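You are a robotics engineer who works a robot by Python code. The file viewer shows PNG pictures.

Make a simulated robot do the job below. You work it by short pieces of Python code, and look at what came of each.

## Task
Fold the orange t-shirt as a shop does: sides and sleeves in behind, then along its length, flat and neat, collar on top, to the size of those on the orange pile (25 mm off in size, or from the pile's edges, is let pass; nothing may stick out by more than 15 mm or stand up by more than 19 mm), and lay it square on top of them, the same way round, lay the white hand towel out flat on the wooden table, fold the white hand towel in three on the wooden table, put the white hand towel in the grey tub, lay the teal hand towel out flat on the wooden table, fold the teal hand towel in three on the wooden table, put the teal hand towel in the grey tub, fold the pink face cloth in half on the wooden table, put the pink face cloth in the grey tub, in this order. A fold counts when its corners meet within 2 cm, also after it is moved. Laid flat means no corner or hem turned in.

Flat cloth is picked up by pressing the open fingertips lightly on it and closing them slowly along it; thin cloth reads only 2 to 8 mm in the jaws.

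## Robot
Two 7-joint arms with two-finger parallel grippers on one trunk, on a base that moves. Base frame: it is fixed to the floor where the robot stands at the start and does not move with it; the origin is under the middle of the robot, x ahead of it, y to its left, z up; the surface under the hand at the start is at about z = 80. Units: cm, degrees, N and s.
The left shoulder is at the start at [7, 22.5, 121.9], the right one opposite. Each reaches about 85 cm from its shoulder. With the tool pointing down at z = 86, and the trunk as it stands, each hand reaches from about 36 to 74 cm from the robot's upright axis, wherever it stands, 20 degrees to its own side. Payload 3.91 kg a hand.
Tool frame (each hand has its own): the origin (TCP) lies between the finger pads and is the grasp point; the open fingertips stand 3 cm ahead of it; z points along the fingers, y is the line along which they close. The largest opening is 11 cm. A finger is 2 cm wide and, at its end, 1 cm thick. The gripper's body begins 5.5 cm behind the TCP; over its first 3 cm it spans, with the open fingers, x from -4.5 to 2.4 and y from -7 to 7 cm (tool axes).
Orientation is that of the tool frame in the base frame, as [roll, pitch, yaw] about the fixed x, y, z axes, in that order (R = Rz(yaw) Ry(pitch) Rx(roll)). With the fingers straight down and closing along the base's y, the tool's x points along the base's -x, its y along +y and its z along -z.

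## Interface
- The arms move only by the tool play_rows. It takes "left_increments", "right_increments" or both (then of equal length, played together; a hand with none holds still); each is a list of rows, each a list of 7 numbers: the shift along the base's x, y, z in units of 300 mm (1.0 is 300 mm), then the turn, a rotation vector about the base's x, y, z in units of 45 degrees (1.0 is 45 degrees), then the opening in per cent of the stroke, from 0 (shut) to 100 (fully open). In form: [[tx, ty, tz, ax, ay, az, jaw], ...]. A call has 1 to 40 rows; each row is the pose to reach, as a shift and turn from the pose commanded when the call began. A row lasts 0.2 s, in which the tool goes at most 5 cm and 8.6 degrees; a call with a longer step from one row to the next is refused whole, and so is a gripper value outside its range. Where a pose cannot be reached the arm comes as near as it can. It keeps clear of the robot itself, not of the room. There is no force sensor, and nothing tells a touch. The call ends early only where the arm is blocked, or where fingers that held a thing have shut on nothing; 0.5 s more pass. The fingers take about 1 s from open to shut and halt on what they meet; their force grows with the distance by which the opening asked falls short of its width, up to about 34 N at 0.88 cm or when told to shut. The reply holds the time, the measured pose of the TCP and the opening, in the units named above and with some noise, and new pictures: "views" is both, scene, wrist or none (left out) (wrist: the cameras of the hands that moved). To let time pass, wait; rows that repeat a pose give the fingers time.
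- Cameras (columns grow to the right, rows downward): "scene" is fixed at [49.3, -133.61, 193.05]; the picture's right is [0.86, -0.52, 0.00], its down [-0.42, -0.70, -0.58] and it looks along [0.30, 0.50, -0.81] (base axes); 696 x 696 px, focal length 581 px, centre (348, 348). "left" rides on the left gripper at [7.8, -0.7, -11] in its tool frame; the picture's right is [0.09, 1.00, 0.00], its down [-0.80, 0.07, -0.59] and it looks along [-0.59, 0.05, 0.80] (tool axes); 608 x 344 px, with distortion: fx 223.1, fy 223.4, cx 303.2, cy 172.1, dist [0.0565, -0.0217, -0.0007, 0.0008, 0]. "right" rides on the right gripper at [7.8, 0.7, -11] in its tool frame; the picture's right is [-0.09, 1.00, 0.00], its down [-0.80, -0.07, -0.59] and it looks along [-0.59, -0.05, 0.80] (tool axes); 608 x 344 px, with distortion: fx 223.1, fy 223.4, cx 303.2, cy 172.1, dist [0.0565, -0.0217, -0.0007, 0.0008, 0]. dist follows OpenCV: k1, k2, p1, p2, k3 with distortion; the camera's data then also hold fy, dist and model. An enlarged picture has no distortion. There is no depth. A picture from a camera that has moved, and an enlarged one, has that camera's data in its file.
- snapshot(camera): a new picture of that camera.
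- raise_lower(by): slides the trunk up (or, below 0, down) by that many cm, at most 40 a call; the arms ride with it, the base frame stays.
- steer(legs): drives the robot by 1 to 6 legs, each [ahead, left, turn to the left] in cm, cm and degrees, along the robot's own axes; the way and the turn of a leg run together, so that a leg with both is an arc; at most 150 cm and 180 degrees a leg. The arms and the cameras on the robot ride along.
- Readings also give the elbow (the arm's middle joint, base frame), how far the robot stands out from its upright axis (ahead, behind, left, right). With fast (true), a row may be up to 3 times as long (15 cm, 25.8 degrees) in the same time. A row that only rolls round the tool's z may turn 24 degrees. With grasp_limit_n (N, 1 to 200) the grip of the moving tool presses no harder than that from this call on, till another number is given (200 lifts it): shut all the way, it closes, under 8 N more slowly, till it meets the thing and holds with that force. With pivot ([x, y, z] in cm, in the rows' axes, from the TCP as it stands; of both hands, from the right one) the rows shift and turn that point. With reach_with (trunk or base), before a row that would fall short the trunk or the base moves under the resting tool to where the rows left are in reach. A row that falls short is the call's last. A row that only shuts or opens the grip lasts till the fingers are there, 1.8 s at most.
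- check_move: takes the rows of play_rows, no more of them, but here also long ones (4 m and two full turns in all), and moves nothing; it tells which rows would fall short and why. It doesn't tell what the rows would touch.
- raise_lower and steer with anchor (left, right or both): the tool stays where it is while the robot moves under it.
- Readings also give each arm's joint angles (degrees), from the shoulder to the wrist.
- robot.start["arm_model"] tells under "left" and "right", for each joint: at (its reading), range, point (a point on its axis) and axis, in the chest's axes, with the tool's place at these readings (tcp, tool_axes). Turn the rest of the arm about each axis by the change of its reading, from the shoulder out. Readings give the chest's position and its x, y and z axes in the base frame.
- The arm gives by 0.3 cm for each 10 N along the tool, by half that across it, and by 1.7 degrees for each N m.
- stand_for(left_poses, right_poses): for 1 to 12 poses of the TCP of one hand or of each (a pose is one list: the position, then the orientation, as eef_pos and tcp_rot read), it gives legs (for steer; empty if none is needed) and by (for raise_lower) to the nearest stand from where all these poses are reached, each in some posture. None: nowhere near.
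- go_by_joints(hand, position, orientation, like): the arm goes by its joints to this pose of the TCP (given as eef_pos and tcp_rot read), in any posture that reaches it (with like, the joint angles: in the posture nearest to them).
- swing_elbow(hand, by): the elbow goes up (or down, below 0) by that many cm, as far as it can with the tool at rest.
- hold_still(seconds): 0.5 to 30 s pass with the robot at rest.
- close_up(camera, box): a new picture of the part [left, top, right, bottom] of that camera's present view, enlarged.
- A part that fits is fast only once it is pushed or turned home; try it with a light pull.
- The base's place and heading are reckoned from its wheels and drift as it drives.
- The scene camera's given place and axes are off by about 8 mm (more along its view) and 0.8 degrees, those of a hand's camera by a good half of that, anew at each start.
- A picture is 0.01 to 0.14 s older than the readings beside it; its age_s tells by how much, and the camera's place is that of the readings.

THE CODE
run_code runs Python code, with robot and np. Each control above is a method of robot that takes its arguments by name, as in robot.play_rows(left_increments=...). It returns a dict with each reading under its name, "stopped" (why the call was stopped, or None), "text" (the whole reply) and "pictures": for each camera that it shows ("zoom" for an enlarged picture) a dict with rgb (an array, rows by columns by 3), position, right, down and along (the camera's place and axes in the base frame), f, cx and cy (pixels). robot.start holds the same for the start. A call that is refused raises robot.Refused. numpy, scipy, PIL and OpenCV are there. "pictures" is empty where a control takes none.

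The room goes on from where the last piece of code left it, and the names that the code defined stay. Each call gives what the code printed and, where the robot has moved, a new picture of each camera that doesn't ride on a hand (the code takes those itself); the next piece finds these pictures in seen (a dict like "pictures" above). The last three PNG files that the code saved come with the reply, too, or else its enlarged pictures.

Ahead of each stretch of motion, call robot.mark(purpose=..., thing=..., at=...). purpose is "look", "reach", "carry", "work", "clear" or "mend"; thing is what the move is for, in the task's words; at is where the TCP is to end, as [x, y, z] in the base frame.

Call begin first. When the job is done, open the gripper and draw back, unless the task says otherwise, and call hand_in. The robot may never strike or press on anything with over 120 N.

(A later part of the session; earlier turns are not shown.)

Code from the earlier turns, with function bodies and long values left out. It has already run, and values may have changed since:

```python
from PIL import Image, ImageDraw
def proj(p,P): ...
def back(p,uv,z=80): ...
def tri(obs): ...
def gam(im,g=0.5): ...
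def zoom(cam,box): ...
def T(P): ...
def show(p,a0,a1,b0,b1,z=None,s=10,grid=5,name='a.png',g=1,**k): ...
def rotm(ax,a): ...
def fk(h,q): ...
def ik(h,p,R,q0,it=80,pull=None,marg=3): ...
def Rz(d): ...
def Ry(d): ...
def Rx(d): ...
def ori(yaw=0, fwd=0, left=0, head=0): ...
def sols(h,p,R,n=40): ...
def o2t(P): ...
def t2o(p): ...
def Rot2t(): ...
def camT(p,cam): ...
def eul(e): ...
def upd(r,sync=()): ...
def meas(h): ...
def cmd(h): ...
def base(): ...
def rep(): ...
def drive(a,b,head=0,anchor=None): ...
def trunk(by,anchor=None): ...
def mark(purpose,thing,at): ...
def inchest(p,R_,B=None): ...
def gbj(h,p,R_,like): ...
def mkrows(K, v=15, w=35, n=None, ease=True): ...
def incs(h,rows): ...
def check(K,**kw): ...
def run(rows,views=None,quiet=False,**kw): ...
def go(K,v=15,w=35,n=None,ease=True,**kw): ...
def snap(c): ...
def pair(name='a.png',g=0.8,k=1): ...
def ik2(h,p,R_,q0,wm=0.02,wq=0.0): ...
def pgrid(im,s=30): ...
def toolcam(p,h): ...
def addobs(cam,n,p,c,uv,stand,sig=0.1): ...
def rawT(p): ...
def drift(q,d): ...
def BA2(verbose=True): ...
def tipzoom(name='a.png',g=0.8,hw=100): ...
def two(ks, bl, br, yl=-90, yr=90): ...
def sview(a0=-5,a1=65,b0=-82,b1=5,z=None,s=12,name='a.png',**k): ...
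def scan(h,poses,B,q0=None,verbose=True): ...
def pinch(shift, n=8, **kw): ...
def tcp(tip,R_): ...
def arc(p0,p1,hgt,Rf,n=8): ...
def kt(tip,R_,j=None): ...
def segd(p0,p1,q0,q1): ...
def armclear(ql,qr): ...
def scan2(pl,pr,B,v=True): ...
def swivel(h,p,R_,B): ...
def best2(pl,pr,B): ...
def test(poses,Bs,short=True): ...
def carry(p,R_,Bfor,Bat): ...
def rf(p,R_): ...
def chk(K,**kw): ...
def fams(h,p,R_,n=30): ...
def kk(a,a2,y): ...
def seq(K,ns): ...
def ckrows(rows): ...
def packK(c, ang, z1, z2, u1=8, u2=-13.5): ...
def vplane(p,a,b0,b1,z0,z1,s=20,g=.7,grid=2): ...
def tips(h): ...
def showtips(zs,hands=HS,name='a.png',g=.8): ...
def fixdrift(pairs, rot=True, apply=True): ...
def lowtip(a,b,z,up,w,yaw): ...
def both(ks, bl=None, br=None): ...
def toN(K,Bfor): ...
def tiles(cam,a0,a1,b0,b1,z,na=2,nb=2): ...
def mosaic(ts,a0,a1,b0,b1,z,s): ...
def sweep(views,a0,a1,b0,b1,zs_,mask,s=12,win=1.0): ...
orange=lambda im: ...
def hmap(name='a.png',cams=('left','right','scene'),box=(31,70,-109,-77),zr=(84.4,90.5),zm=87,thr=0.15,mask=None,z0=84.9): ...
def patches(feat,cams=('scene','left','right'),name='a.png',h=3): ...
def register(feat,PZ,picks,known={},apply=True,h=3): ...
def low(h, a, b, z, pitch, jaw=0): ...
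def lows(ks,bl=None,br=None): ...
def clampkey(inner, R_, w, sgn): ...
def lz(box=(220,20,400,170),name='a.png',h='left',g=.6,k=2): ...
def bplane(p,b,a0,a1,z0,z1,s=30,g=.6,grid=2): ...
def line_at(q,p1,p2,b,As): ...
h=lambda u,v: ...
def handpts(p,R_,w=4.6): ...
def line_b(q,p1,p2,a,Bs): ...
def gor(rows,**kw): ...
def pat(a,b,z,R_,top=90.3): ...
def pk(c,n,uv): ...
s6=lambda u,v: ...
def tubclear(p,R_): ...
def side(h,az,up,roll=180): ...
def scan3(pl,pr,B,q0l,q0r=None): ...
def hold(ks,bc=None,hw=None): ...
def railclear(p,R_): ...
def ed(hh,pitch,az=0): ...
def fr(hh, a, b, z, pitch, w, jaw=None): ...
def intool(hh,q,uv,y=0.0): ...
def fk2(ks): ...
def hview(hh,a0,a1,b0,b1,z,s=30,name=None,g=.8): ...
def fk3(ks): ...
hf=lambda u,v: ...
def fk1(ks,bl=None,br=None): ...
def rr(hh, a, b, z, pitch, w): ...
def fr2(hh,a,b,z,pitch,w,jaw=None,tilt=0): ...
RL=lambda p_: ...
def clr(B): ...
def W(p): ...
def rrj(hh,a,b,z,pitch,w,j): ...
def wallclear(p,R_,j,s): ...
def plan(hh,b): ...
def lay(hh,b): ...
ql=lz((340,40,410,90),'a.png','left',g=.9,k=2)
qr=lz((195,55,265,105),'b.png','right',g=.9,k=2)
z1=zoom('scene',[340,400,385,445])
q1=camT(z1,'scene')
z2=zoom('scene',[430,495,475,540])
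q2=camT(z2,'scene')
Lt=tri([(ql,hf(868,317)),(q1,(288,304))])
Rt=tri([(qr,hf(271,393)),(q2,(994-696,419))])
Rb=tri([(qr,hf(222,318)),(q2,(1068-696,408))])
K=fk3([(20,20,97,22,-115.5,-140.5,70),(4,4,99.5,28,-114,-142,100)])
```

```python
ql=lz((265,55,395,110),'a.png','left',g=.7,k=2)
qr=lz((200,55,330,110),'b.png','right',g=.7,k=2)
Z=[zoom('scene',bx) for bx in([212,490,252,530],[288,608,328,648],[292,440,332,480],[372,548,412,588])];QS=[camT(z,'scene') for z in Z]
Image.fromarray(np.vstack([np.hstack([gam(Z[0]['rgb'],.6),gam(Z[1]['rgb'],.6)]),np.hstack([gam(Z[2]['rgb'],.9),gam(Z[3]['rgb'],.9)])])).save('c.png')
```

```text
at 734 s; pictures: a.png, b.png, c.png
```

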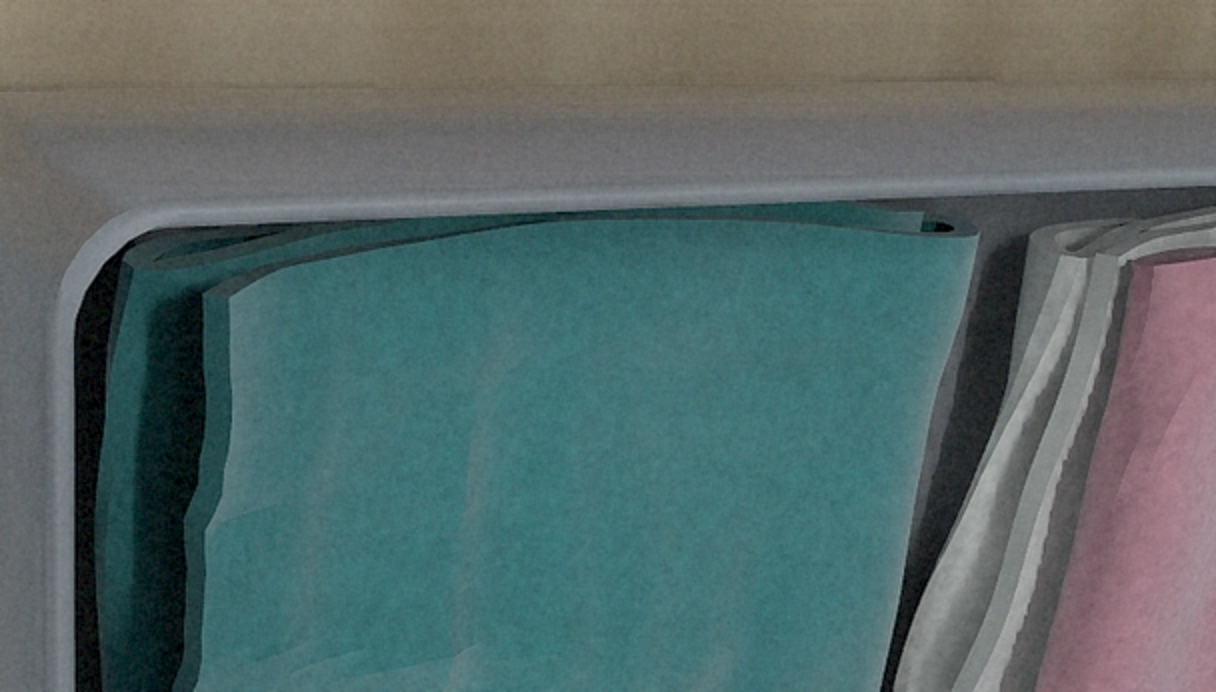

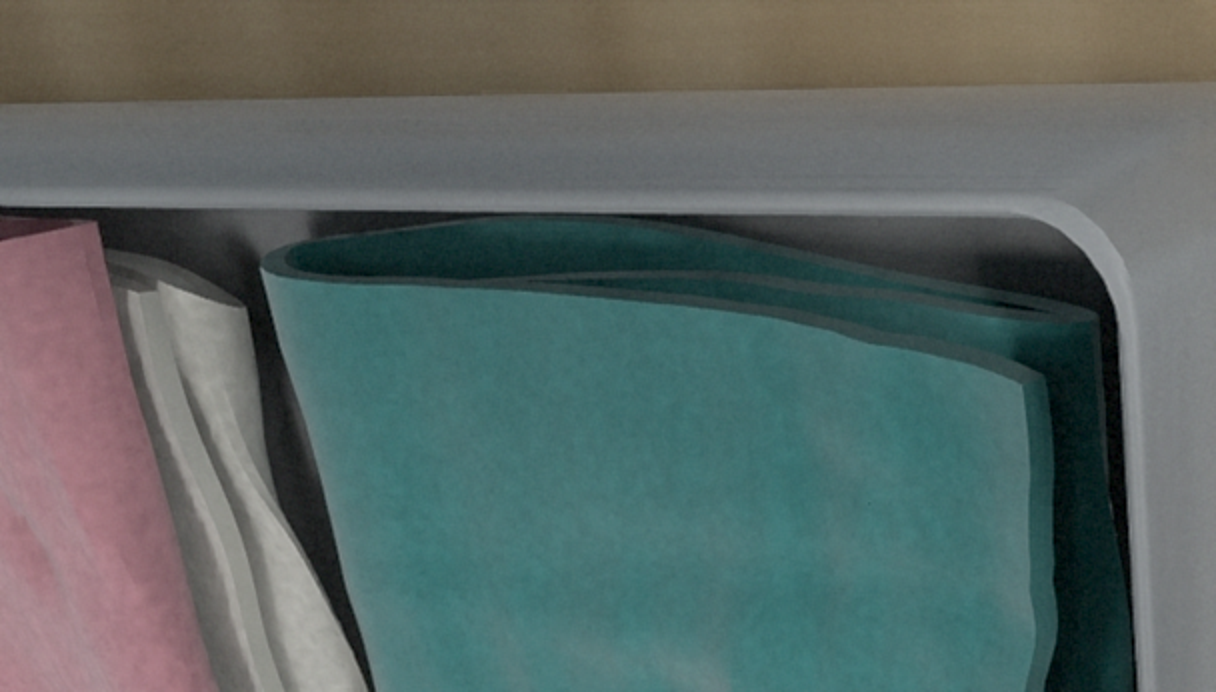

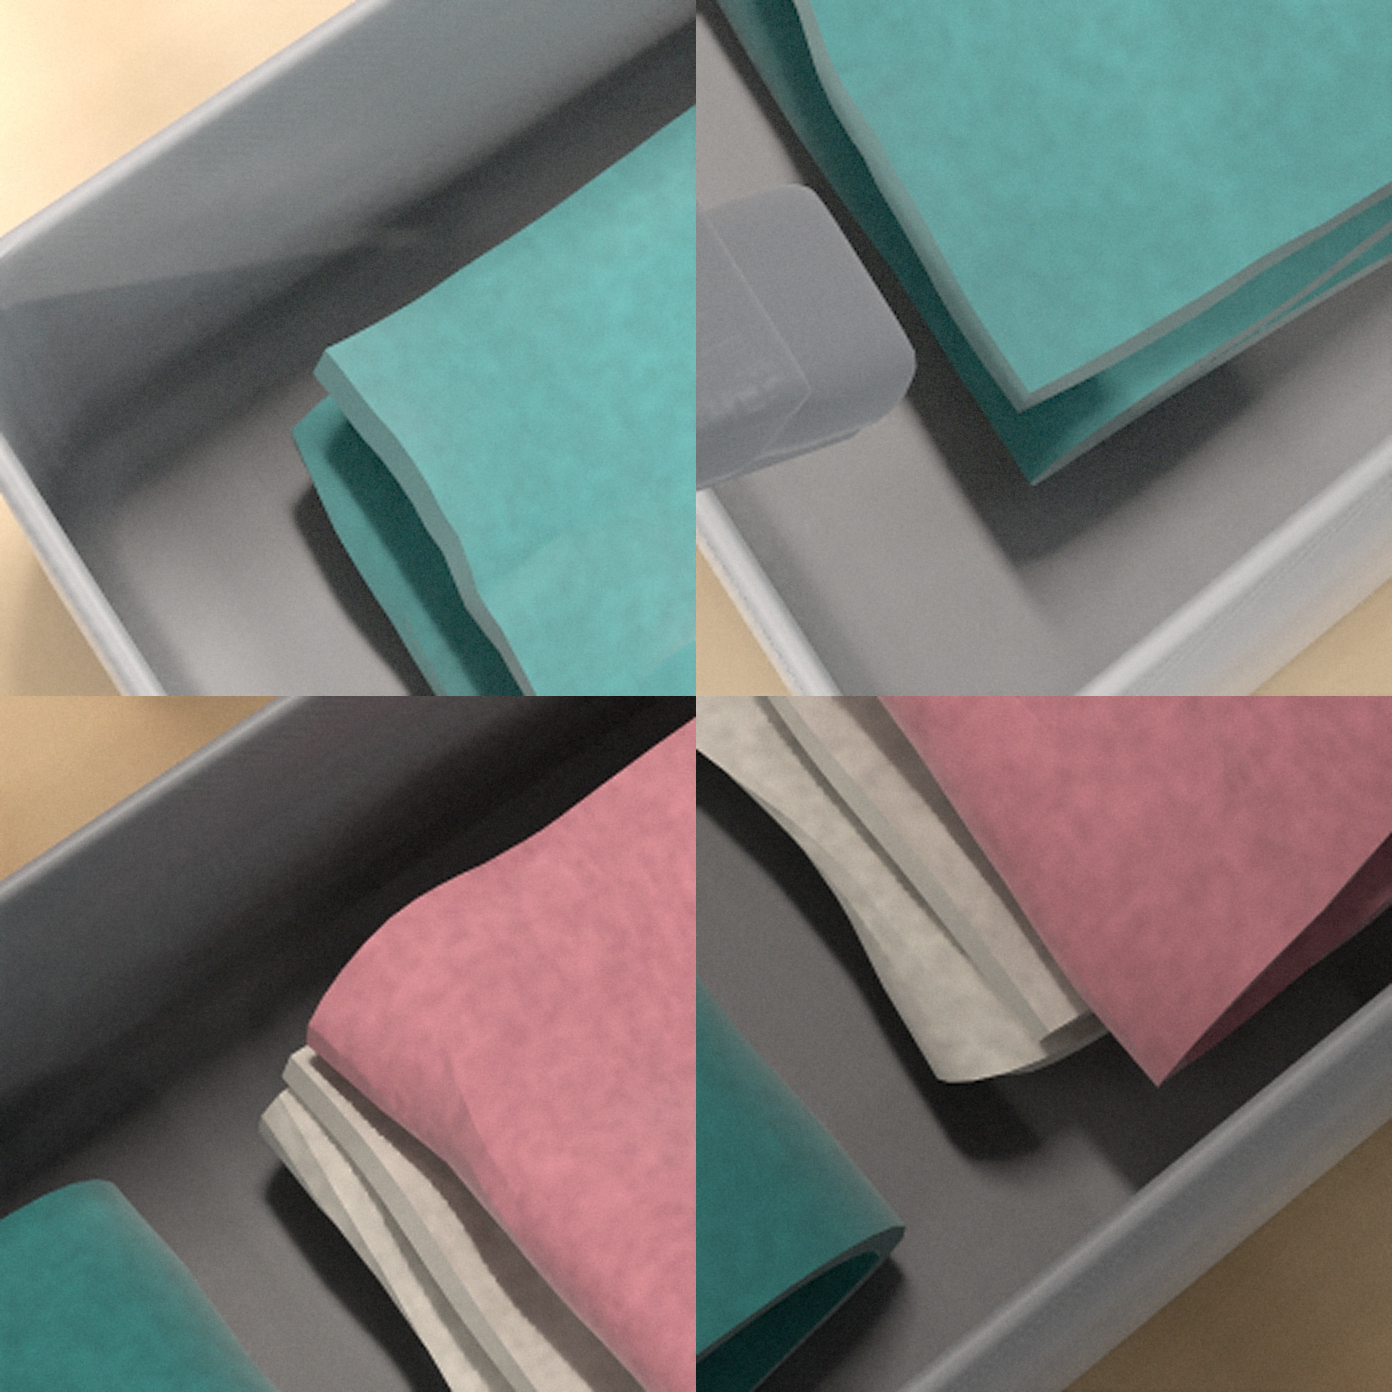

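```python
def gap(n,a,b): print(n,a[0].round(2),a[1],b[0].round(2),b[1],'d',(a[0]-b[0]).round(2),'3D',np.linalg.norm(a[0]-b[0]).round(2))
gap('teal L',tri([(ql,hf(217,294)),(QS[0],(321,361))]),tri([(ql,hf(127,262)),(QS[0],(296,430))]))
gap('teal R',tri([(qr,hf(1035,381)),(QS[1],(1025-696,400))]),tri([(qr,hf(1095,318)),(QS[1],(1032-696,482))]))
gap('white L',tri([(ql,hf(1108,255)),(QS[2],(287,1066-696))]),tri([(ql,hf(1045,232)),(QS[2],(264,1120-696))]))
gap('white R',tri([(qr,hf(143,290)),(QS[3],(1042-696,1046-696))]),tri([(qr,hf(243,306)),(QS[3],(942-696,1078-696))]))
zs=zoom('scene',[225,260,430,430]);Image.fromarray(gam(zs['rgb'],.9)).resize((1044,1044),Image.BICUBIC).save('a.png')
```

```text
teal L [  10.99 -114.27   83.26] [0.06, 0.06] [  10.35 -114.2    81.63] [0.01, 0.01] d [ 0.64 -0.06  1.63] 3D 1.75
teal R [  10.86 -140.75   83.34] [0.18, 0.18] [  10.53 -141.25   81.96] [0.19, 0.19] d [0.34 0.5  1.38] 3D 1.51
white L [  29.03 -114.39   82.47] [0.13, 0.13] [  28.65 -114.3    81.17] [0.15, 0.15] d [ 0.38 -0.09  1.29] 3D 1.35
white R [  29.33 -141.2    82.63] [0.11, 0.11] [  28.48 -140.56   81.17] [0.13, 0.13] d [ 0.84 -0.63  1.46] 3D 1.8
at 734 s; pictures: a.png
```

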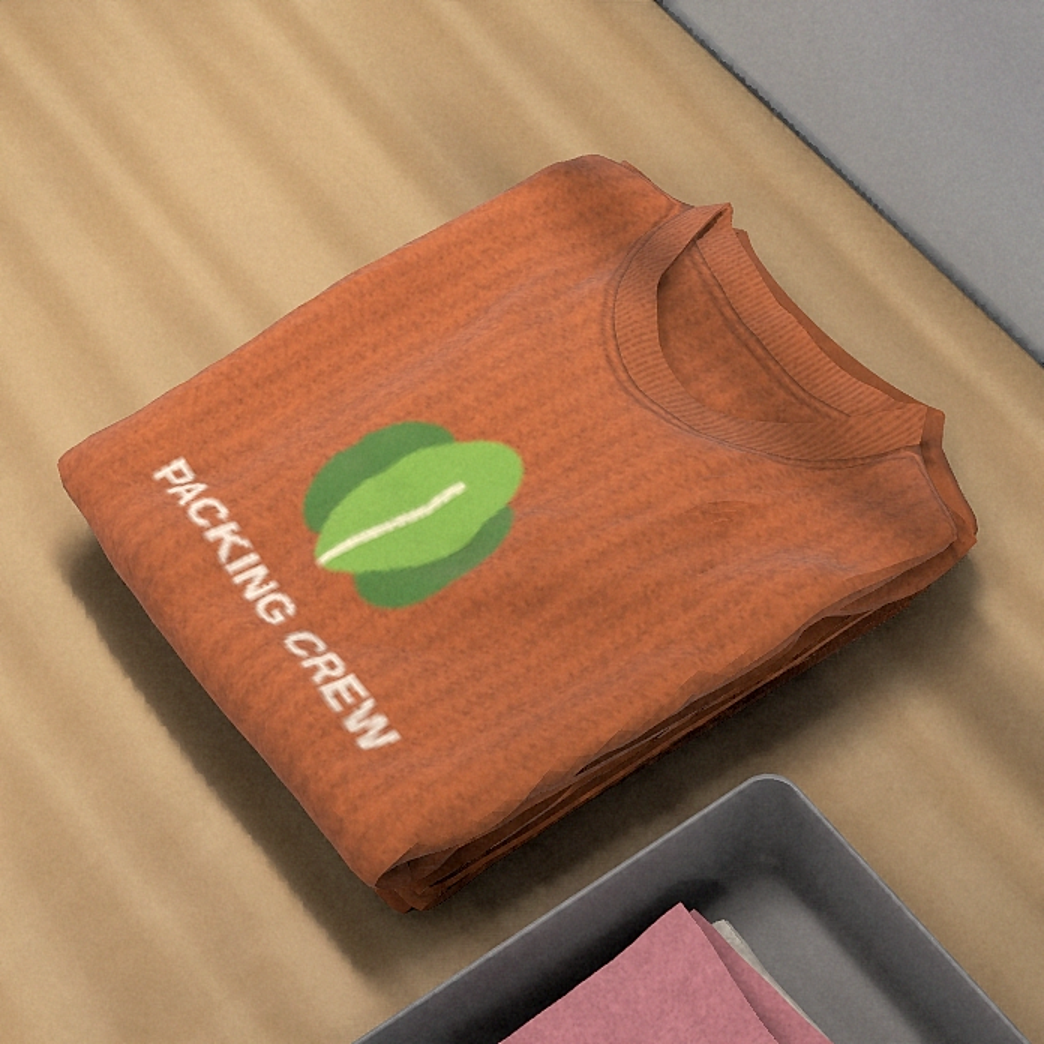

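```python
ql0,qr0=ql,qr
BL,BR=-115.3,-140.0
mark('mend','teal hand towel',(11,-115.3,91.5))
K=fk3([(8.5,8.7,95,10,-114.8,-140.8,10),(10.7,10.9,89,-7,BL,BR,0)])
gor(mkrows(K,v=10,w=28))
ql=lz((240,60,380,160),'a.png','left',g=.6,k=2)
qr=lz((230,60,370,160),'b.png','right',g=.6,k=2)
A=hview('left',4,18,-122,-108,83.2,s=40,g=.6);B_=hview('right',4,18,-148,-134,83.2,s=40,g=.6)
Image.fromarray(np.hstack([np.array(A.convert('RGB')),np.array(B_.convert('RGB'))])).save('c.png')
```

```text
9 every row is in reach
t 736.7 stopped None base [ -26.  -127.8   -0.2  141.3]
  left [  11.04 -115.38   92.02] err [-0.03 -0.08  0.04] 0.0 z [-0.12  0.   -0.99] x [0. 1. 0.] w 0.0 q [  -6    5  -26  100   32 -100  -96] el [ -20. -104.  111.]
  right [  11.27 -140.14   91.9 ] err [ 0.   -0.14 -0.08] 0.3 z [-0.12  0.   -0.99] x [-0. -1. -0.] w 0.0 q [ -6   4 -23 100  23 -99 -89] el [ -20. -152.  111.]
at 737 s; pictures: scene, a.png, b.png, c.png
```

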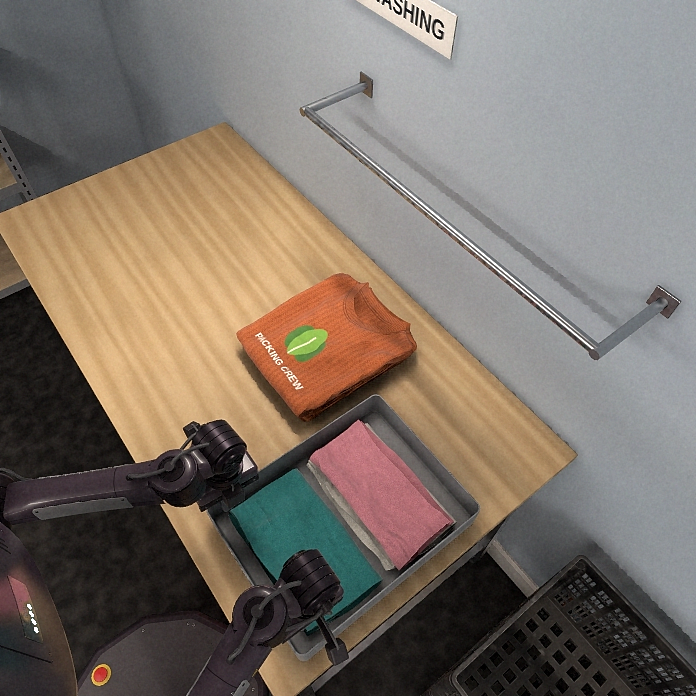

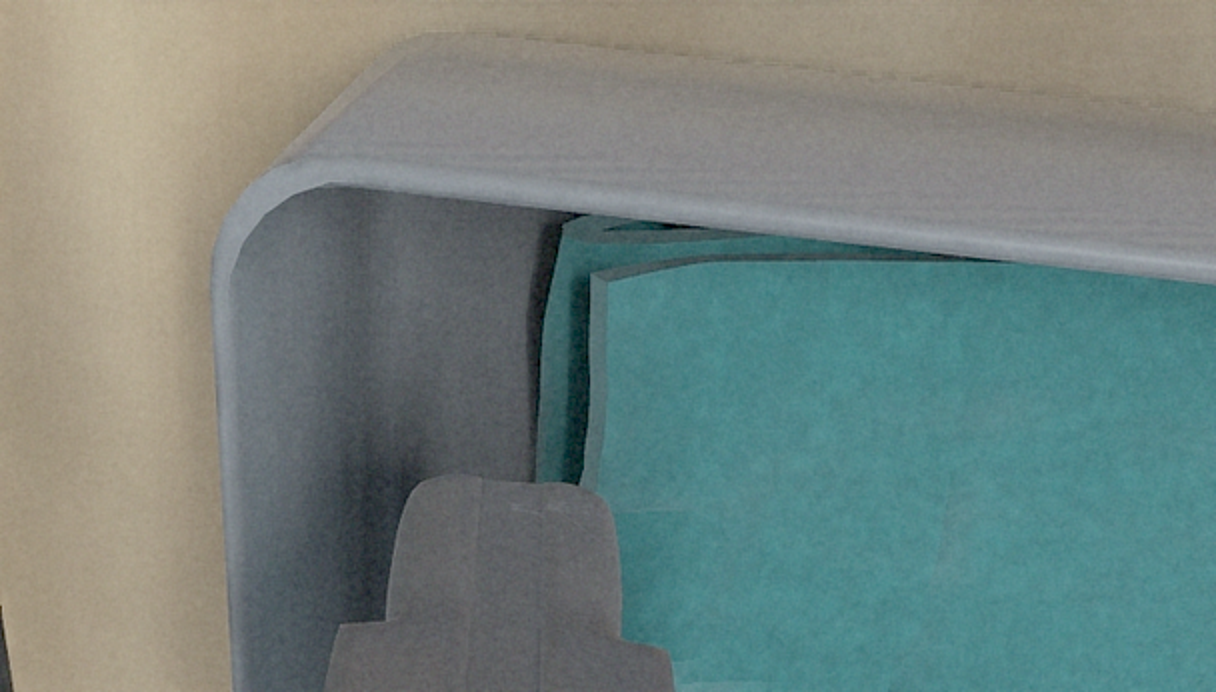

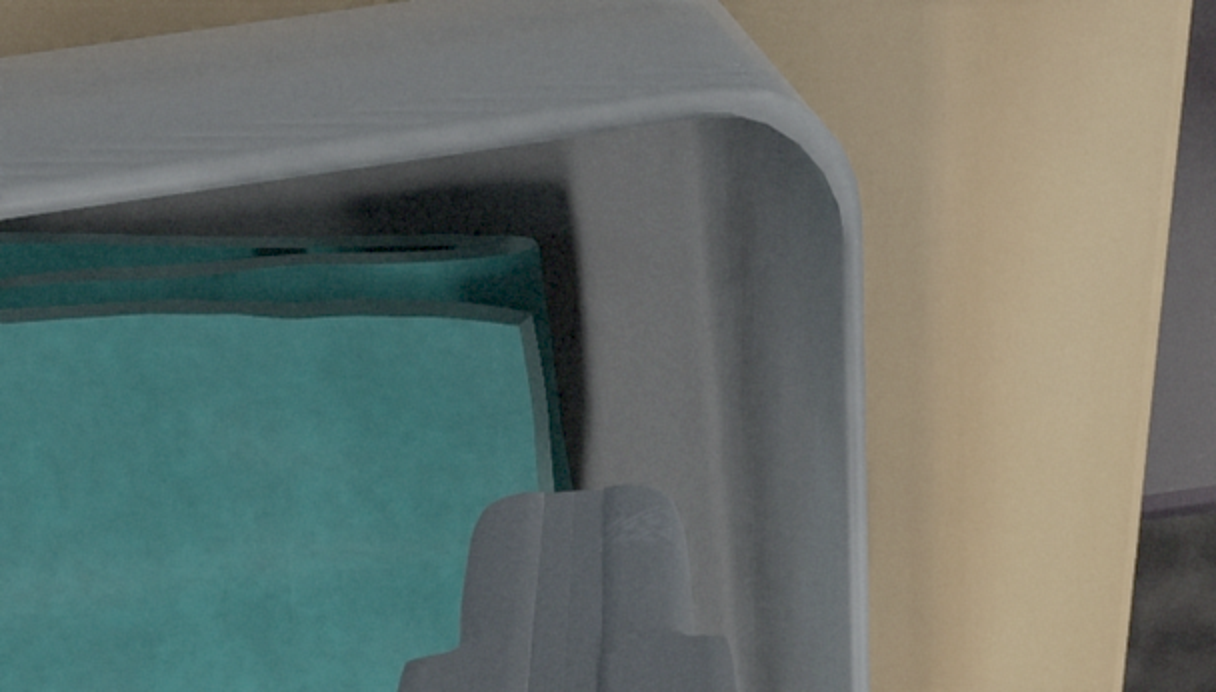

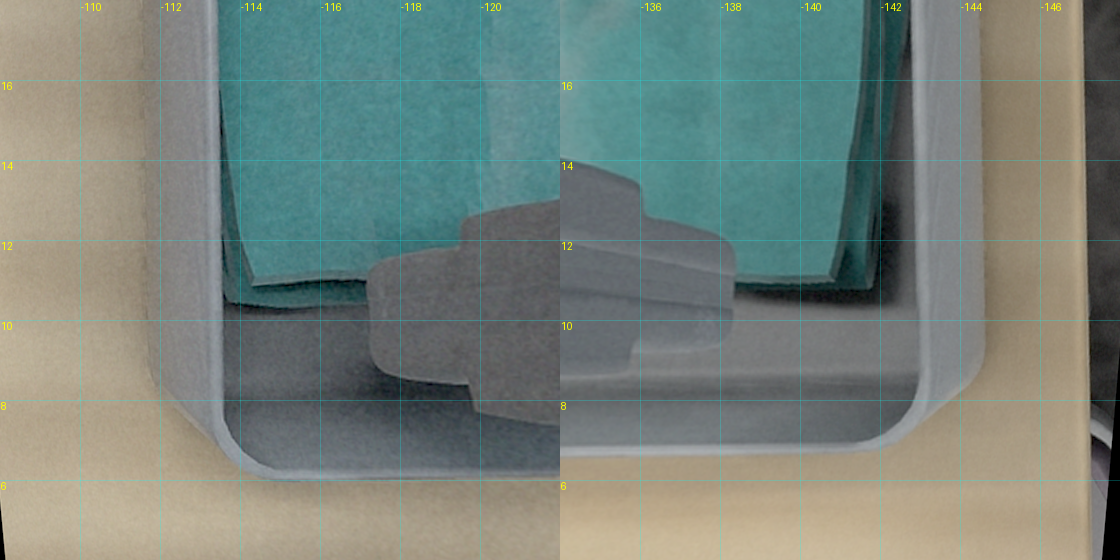

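```python
BL,BR=-115.1,-140.0
mark('mend','teal hand towel',(11,-115.1,84))
K=fk3([(10.7,10.85,83.8,-7,BL,BR),(10.6,10.75,81.6,-7,BL,BR),(10.6,10.75,81.0,-7,BL,BR)])
gor(seq(K,[3,2,2]))
pair('a.png',k=1.5)
```

```text
7 every row is in reach
t 738.6 stopped None base [ -26.  -127.8   -0.2  141.4]
  left [  11.   -115.24   84.28] err [ 0.03 -0.14  0.3 ] 0.1 z [-0.12 -0.   -0.99] x [ 0.  1. -0.] w 0.0 q [ -6  -2 -18  86  28 -86 -99] el [ -20. -107.  111.]
  right [  11.1  -140.13   84.21] err [-0.01 -0.13  0.23] 0.5 z [-0.11  0.   -0.99] x [-0. -1. -0.] w 0.0 q [ -7  -2 -18  86  20 -86 -91] el [ -20. -149.  111.]
at 739 s; pictures: scene, a.png
```

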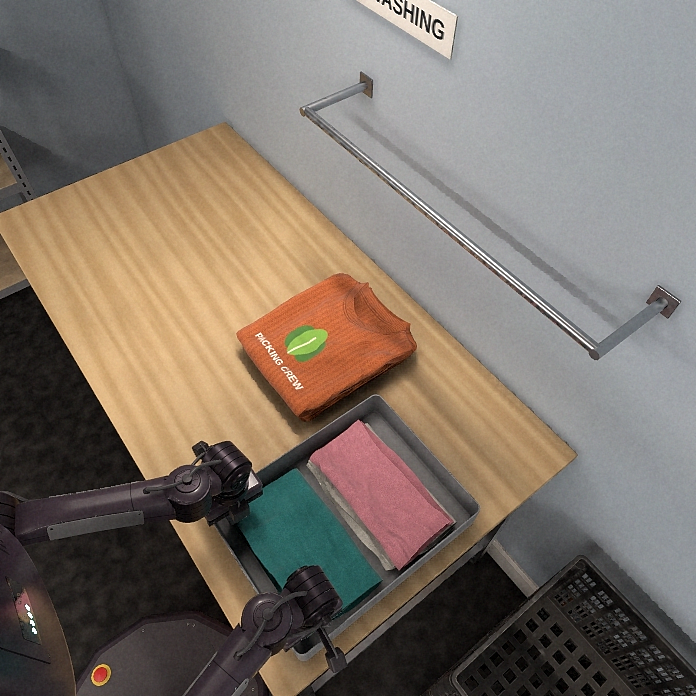

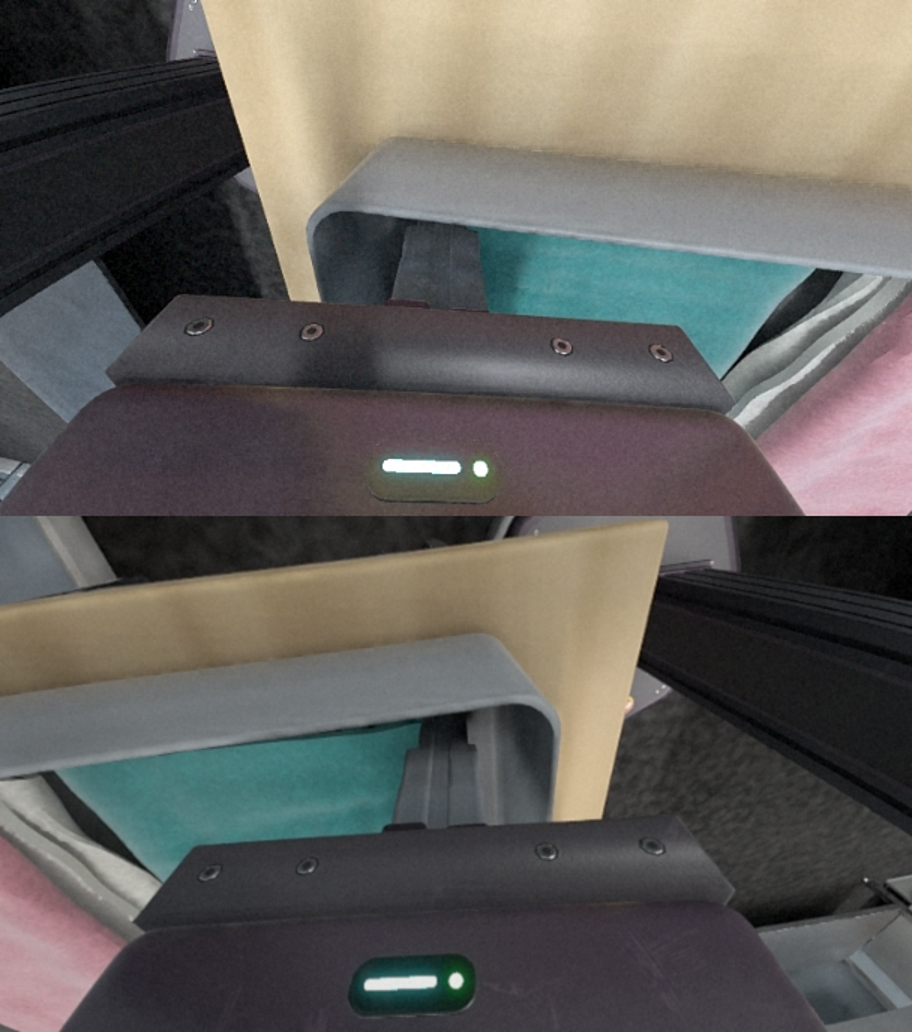

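```python
mark('mend','white hand towel',(28.5,-140.2,92))
K=fk3([(10.6,10.75,85.5,-7,BL,BR),(14,14.2,88.6,-4,BL,BR),(22,22.2,89.4,2,-115.2,-140.1),(28.6,28.9,89,6,-115.3,-140.2)])
gor(mkrows(K,v=14,w=28))
ql=lz((150,60,360,170),'a.png','left',g=.6,k=2)
qr=lz((250,60,460,170),'b.png','right',g=.6,k=2)
A=hview('left',6,34,-122,-108,82.6,s=36,g=.6);B_=hview('right',6,34,-148,-134,82.6,s=36,g=.6)
Image.fromarray(np.hstack([np.array(A.convert('RGB')),np.array(B_.convert('RGB'))])).save('c.png')
```

```text
11 every row is in reach
t 741.8 stopped None base [ -26.  -127.8   -0.2  141.4]
  left [  28.37 -115.46   92.01] err [ 0.08 -0.16  0.03] 0.3 z [ 0.1  0.  -1. ] x [0. 1. 0.] w 0.0 q [  16   -6  -15   73   27  -84 -101] el [  -9. -109.  113.]
  right [  28.51 -140.37   91.93] err [-0.07 -0.17 -0.05] 0.2 z [ 0.1   0.   -0.99] x [-0. -1. -0.] w 0.0 q [ 16  -4 -14  74  14 -84 -89] el [  -9. -148.  113.]
at 742 s; pictures: scene, a.png, b.png, c.png
```

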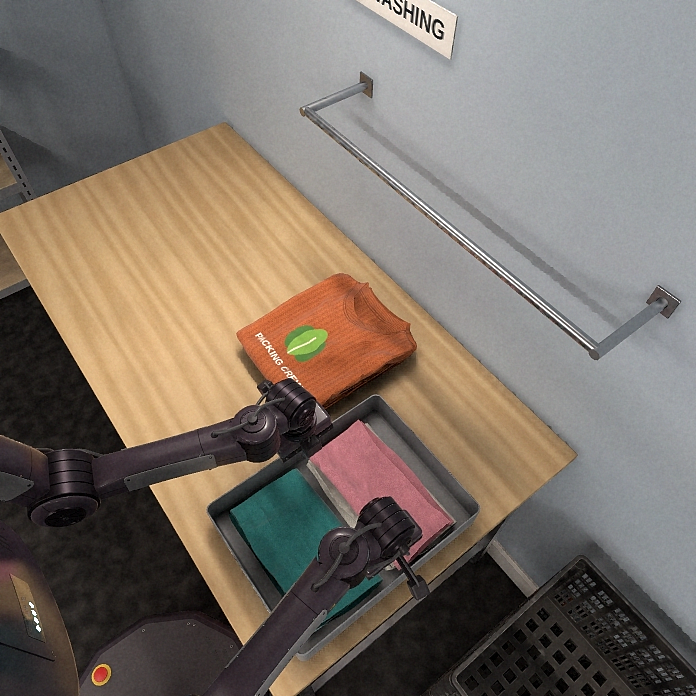

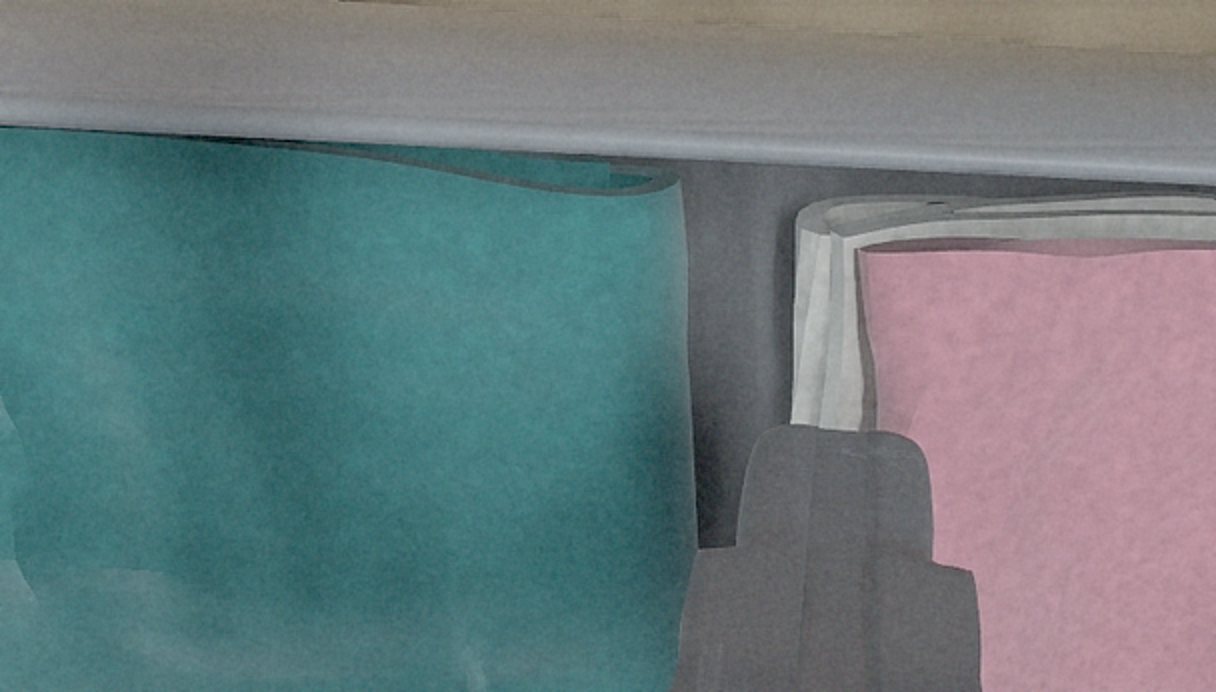

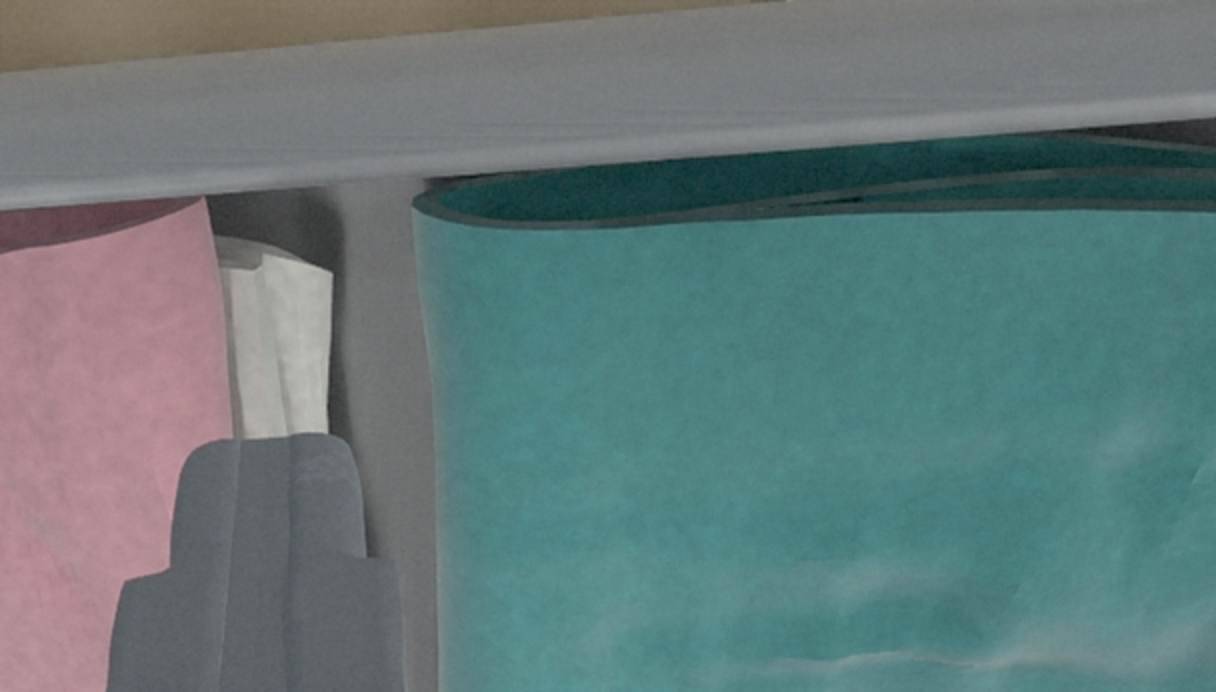

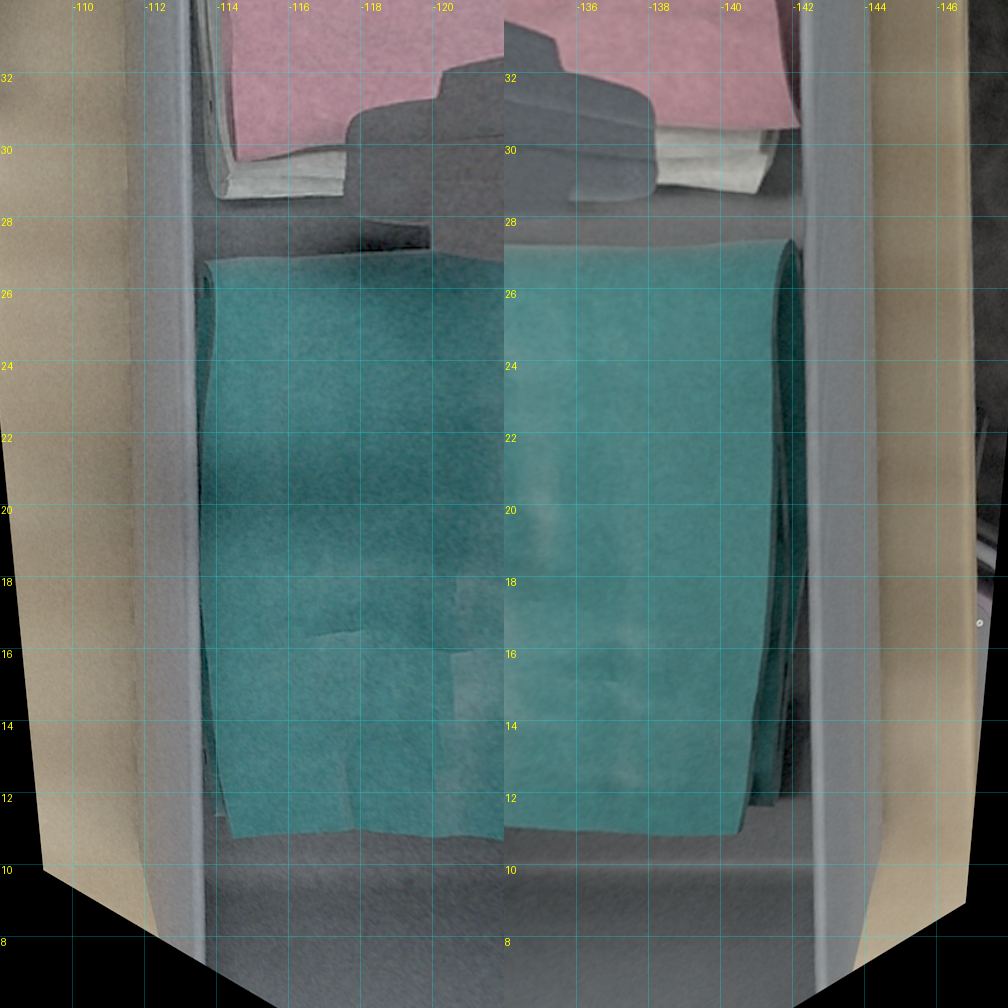

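```python
BL,BR=-115.1,-140.15
mark('mend','white hand towel',(29.2,-140.15,84.2))
K=fk3([(28.7,29.3,83.6,1,BL,BR),(28.7,29.3,81.8,0,BL,BR),(28.7,29.3,81.1,0,BL,BR)])
gor(seq(K,[3,2,2]))
mark('clear','white hand towel',(4,-114,102))
K=fk3([(28.7,29.3,85.5,0,BL,BR,0),(26,26.3,91.5,8,-115,-140.4,10),(16,16,97,18,-114.5,-141.2,65),(5.5,5.5,99.5,28,-114,-142,100)])
gor(mkrows(K,v=16,w=30))
ql=lz((255,55,385,110),'a.png','left',g=.7,k=2)
qr=lz((210,55,340,110),'b.png','right',g=.7,k=2)
Z=[zoom('scene',bx) for bx in([212,490,252,530],[288,608,328,648],[292,440,332,480],[372,548,412,588])];QS=[camT(z,'scene') for z in Z]
Image.fromarray(np.vstack([np.hstack([gam(Z[0]['rgb'],.6),gam(Z[1]['rgb'],.6)]),np.hstack([gam(Z[2]['rgb'],.9),gam(Z[3]['rgb'],.9)])])).save('c.png')
```

```text
7 every row is in reach
t 743.6 stopped None base [ -26.  -127.8   -0.2  141.4]
  left [  28.81 -115.36   84.4 ] err [ 0.11 -0.26  0.3 ] 0.3 z [ 0. -0. -1.] x [ 0.  1. -0.] w 0.0 q [ 24  -9  -7  49  20 -73 -99] el [  -5. -111.  115.]
  right [  29.27 -140.29   84.27] err [-0.03 -0.14  0.17] 0.3 z [ 0.  0. -1.] x [-0. -1. -0.] w 0.0 q [ 25  -8  -8  47  13 -73 -92] el [  -4. -146.  116.]
13 every row is in reach
t 747.2 stopped None base [ -26.  -127.8   -0.2  141.5]
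  left [   4.21 -114.17  102.23] err [ 0.12 -0.17  0.08] 0.3 z [ 0.47  0.   -0.88] x [0. 1. 0.] w 10.98 q [ 10  54 -81 137  51 -76 -56] el [-15. -82. 123.]
  right [   4.13 -142.04  102.17] err [ 0.03 -0.04  0.02] 0.3 z [ 0.47  0.   -0.88] x [ 0. -1.  0.] w 11.02 q [  7  55 -78 137  48 -75 -55] el [ -16. -174.  123.]
at 747 s; pictures: scene, a.png, b.png, c.png
```

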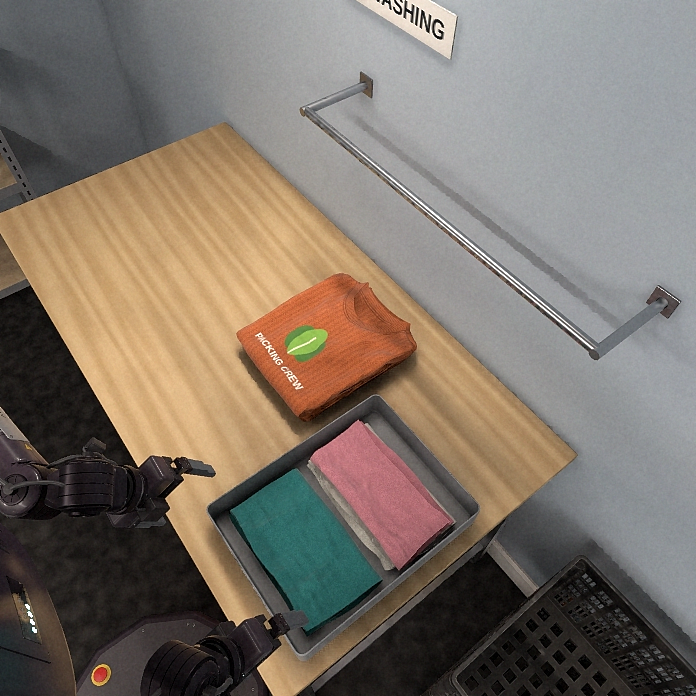

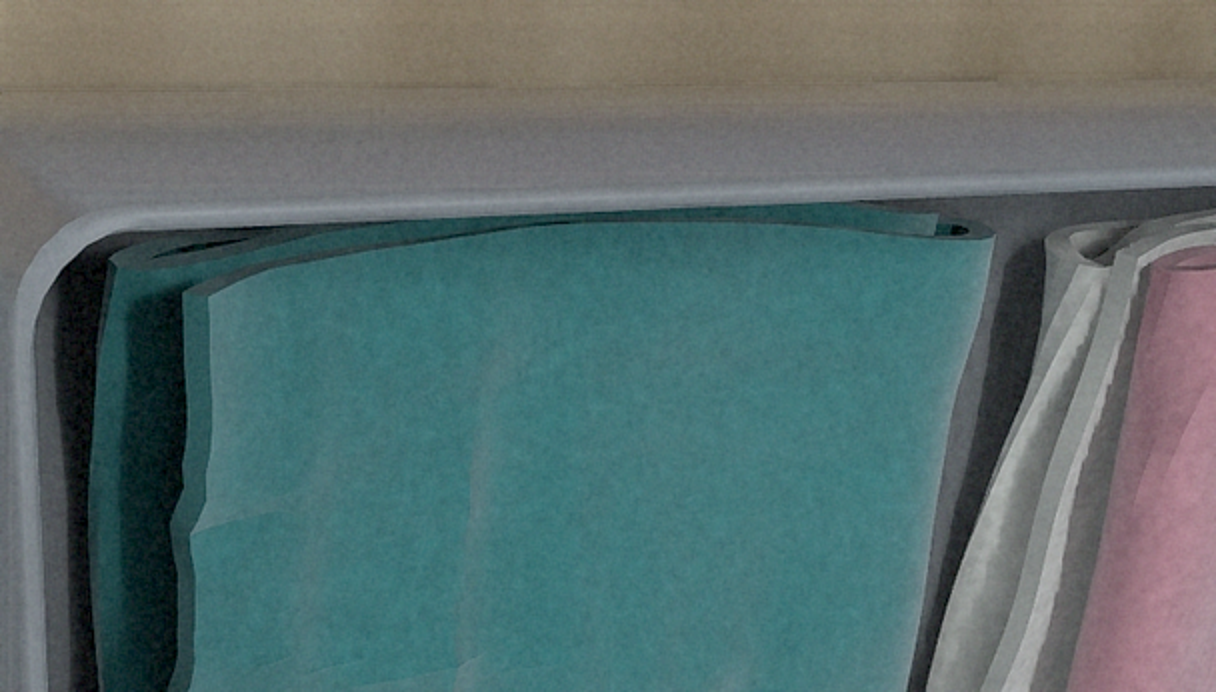

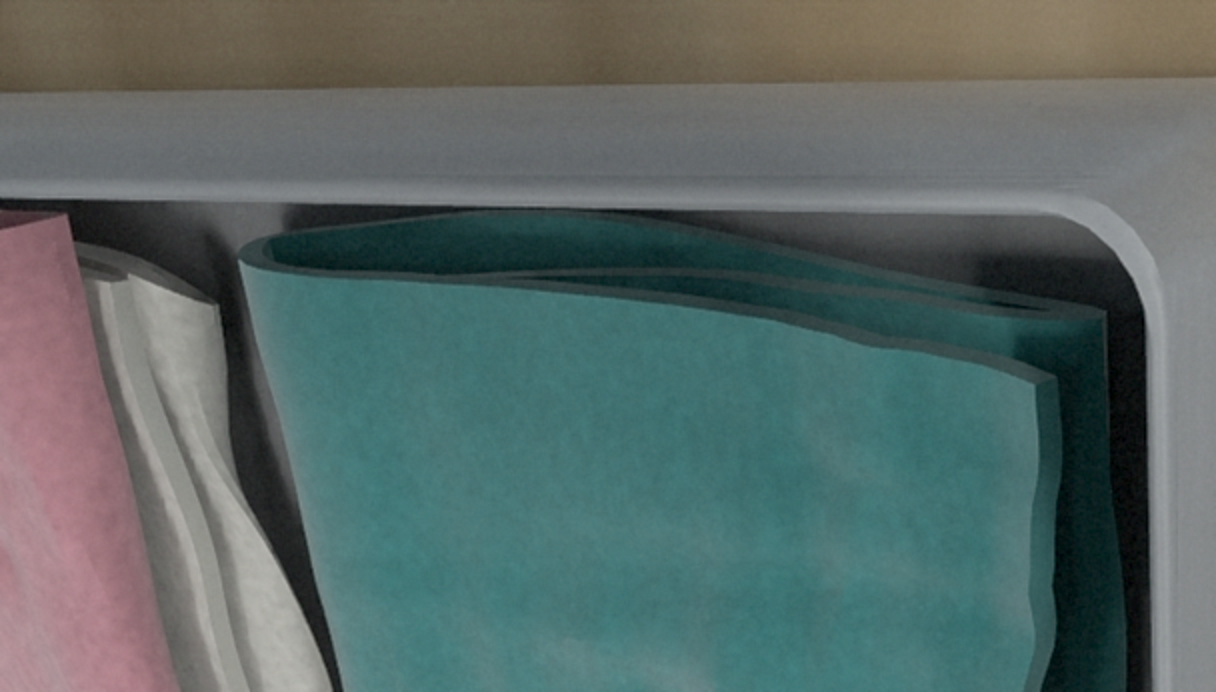

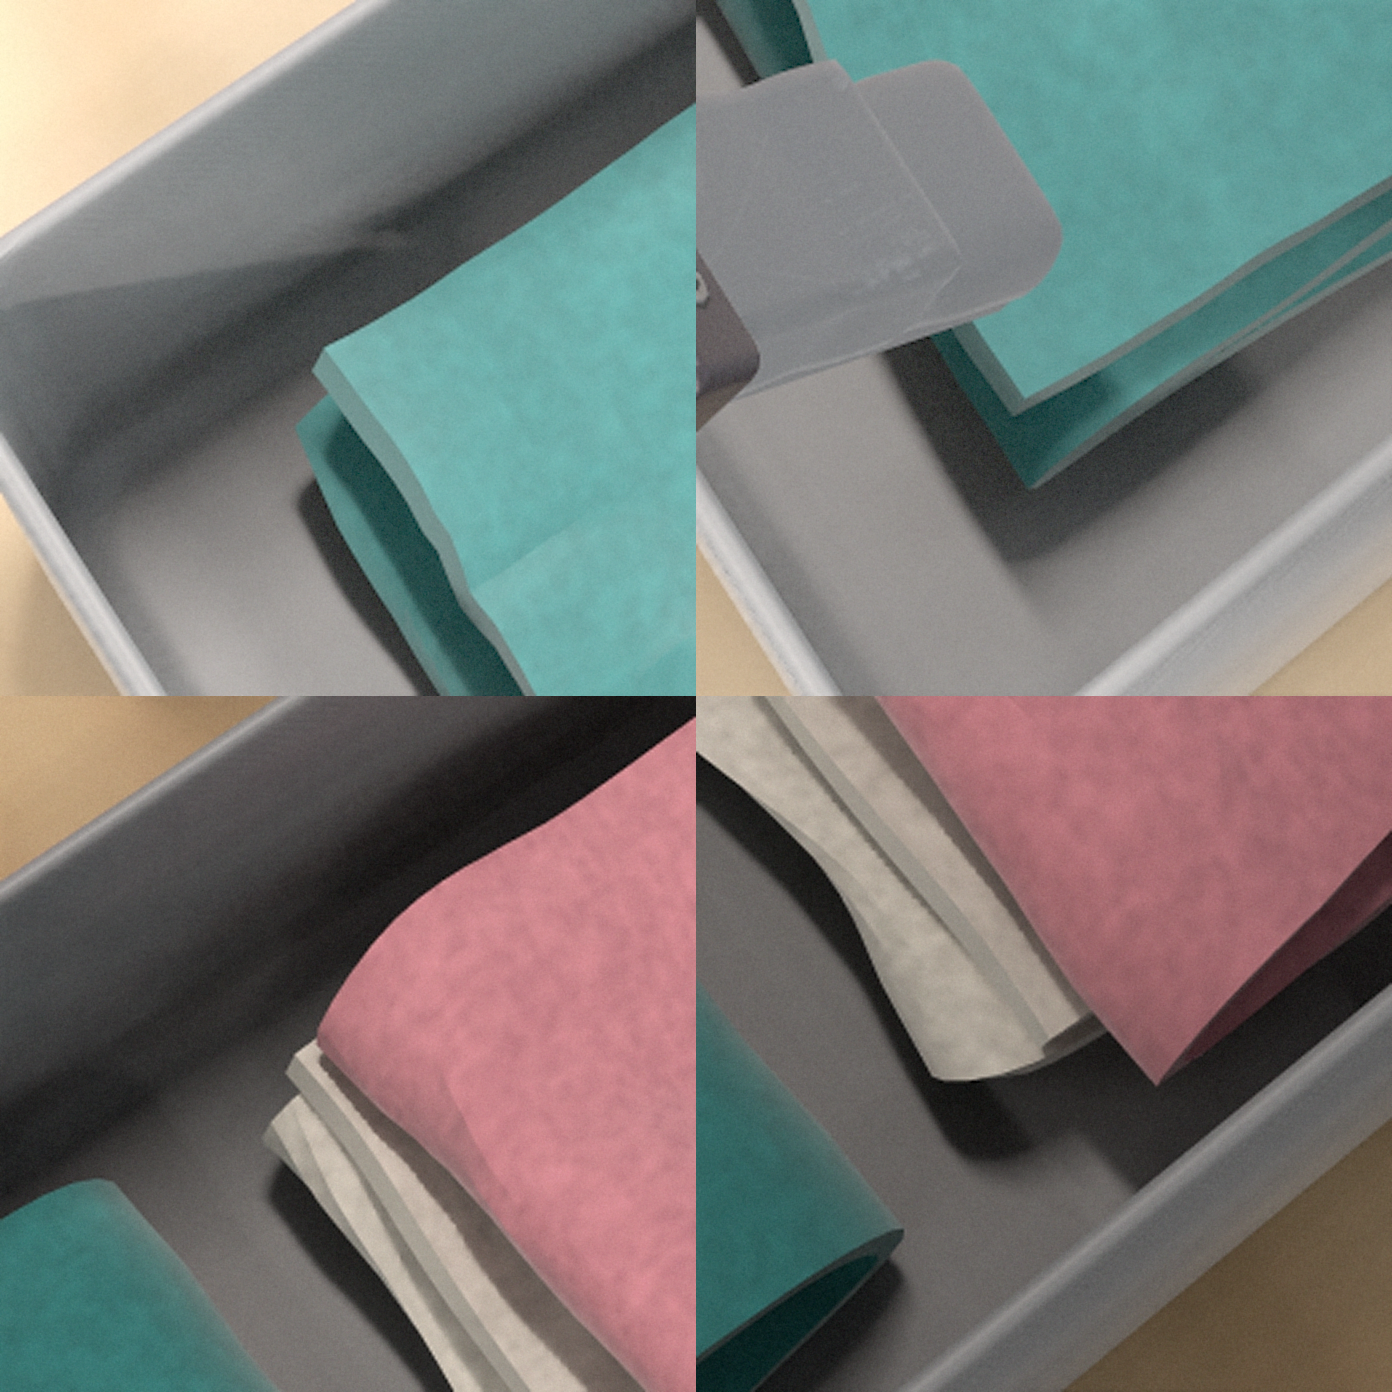

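```python
gap('teal L',tri([(ql,hf(196,294)),(QS[0],(320,359))]),tri([(ql,hf(112,262)),(QS[0],(298,429))]))
gap('teal R',tri([(qr,hf(1046,381)),(QS[1],(1020-696,406))]),tri([(qr,hf(1103,315)),(QS[1],(1030-696,486))]))
gap('white L',tri([(ql,hf(1127,256)),(QS[2],(291,1064-696))]),tri([(ql,hf(1052,236)),(QS[2],(266,1133-696))]))
gap('white R',tri([(qr,hf(112,280)),(QS[3],(1042-696,1048-696))]),tri([(qr,hf(214,304)),(QS[3],(936-696,1076-696))]))
z1=zoom('scene',[340,400,385,445]);z2=zoom('scene',[430,495,475,540])
Image.fromarray(np.hstack([gam(z1['rgb'],.9),gam(z2['rgb'],.9)])).save('a.png')
zs=zoom('scene',[190,250,500,680]);Image.fromarray(gam(zs['rgb'],.9)).resize((1044,1044),Image.BICUBIC).save('b.png');rep()
```

```text
teal L [  11.   -114.21   83.18] [0.06, 0.06] [  10.41 -114.16   81.55] [0.04, 0.04] d [ 0.59 -0.05  1.63] 3D 1.74
teal R [  10.8  -140.76   83.26] [0.19, 0.19] [  10.51 -141.28   81.88] [0.22, 0.22] d [0.3  0.52 1.38] 3D 1.5
white L [  29.1  -114.38   82.42] [0.13, 0.13] [  28.62 -114.38   80.95] [0.14, 0.14] d [0.48 0.   1.47] 3D 1.55
white R [  29.32 -141.25   82.62] [0.15, 0.15] [  28.44 -140.53   81.19] [0.14, 0.14] d [ 0.88 -0.73  1.42] 3D 1.82
t 747.2 stopped None base [ -26.  -127.8   -0.2  141.5]
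  left [   4.21 -114.17  102.23] err [ 0.12 -0.17  0.08] 0.3 z [ 0.47  0.   -0.88] x [0. 1. 0.] w 10.98 q [ 10  54 -81 137  51 -76 -56] el [-15. -82. 123.]
  right [   4.13 -142.04  102.17] err [ 0.03 -0.04  0.02] 0.3 z [ 0.47  0.   -0.88] x [ 0. -1.  0.] w 11.02 q [  7  55 -78 137  48 -75 -55] el [ -16. -174.  123.]
at 747 s; pictures: a.png, b.png
```

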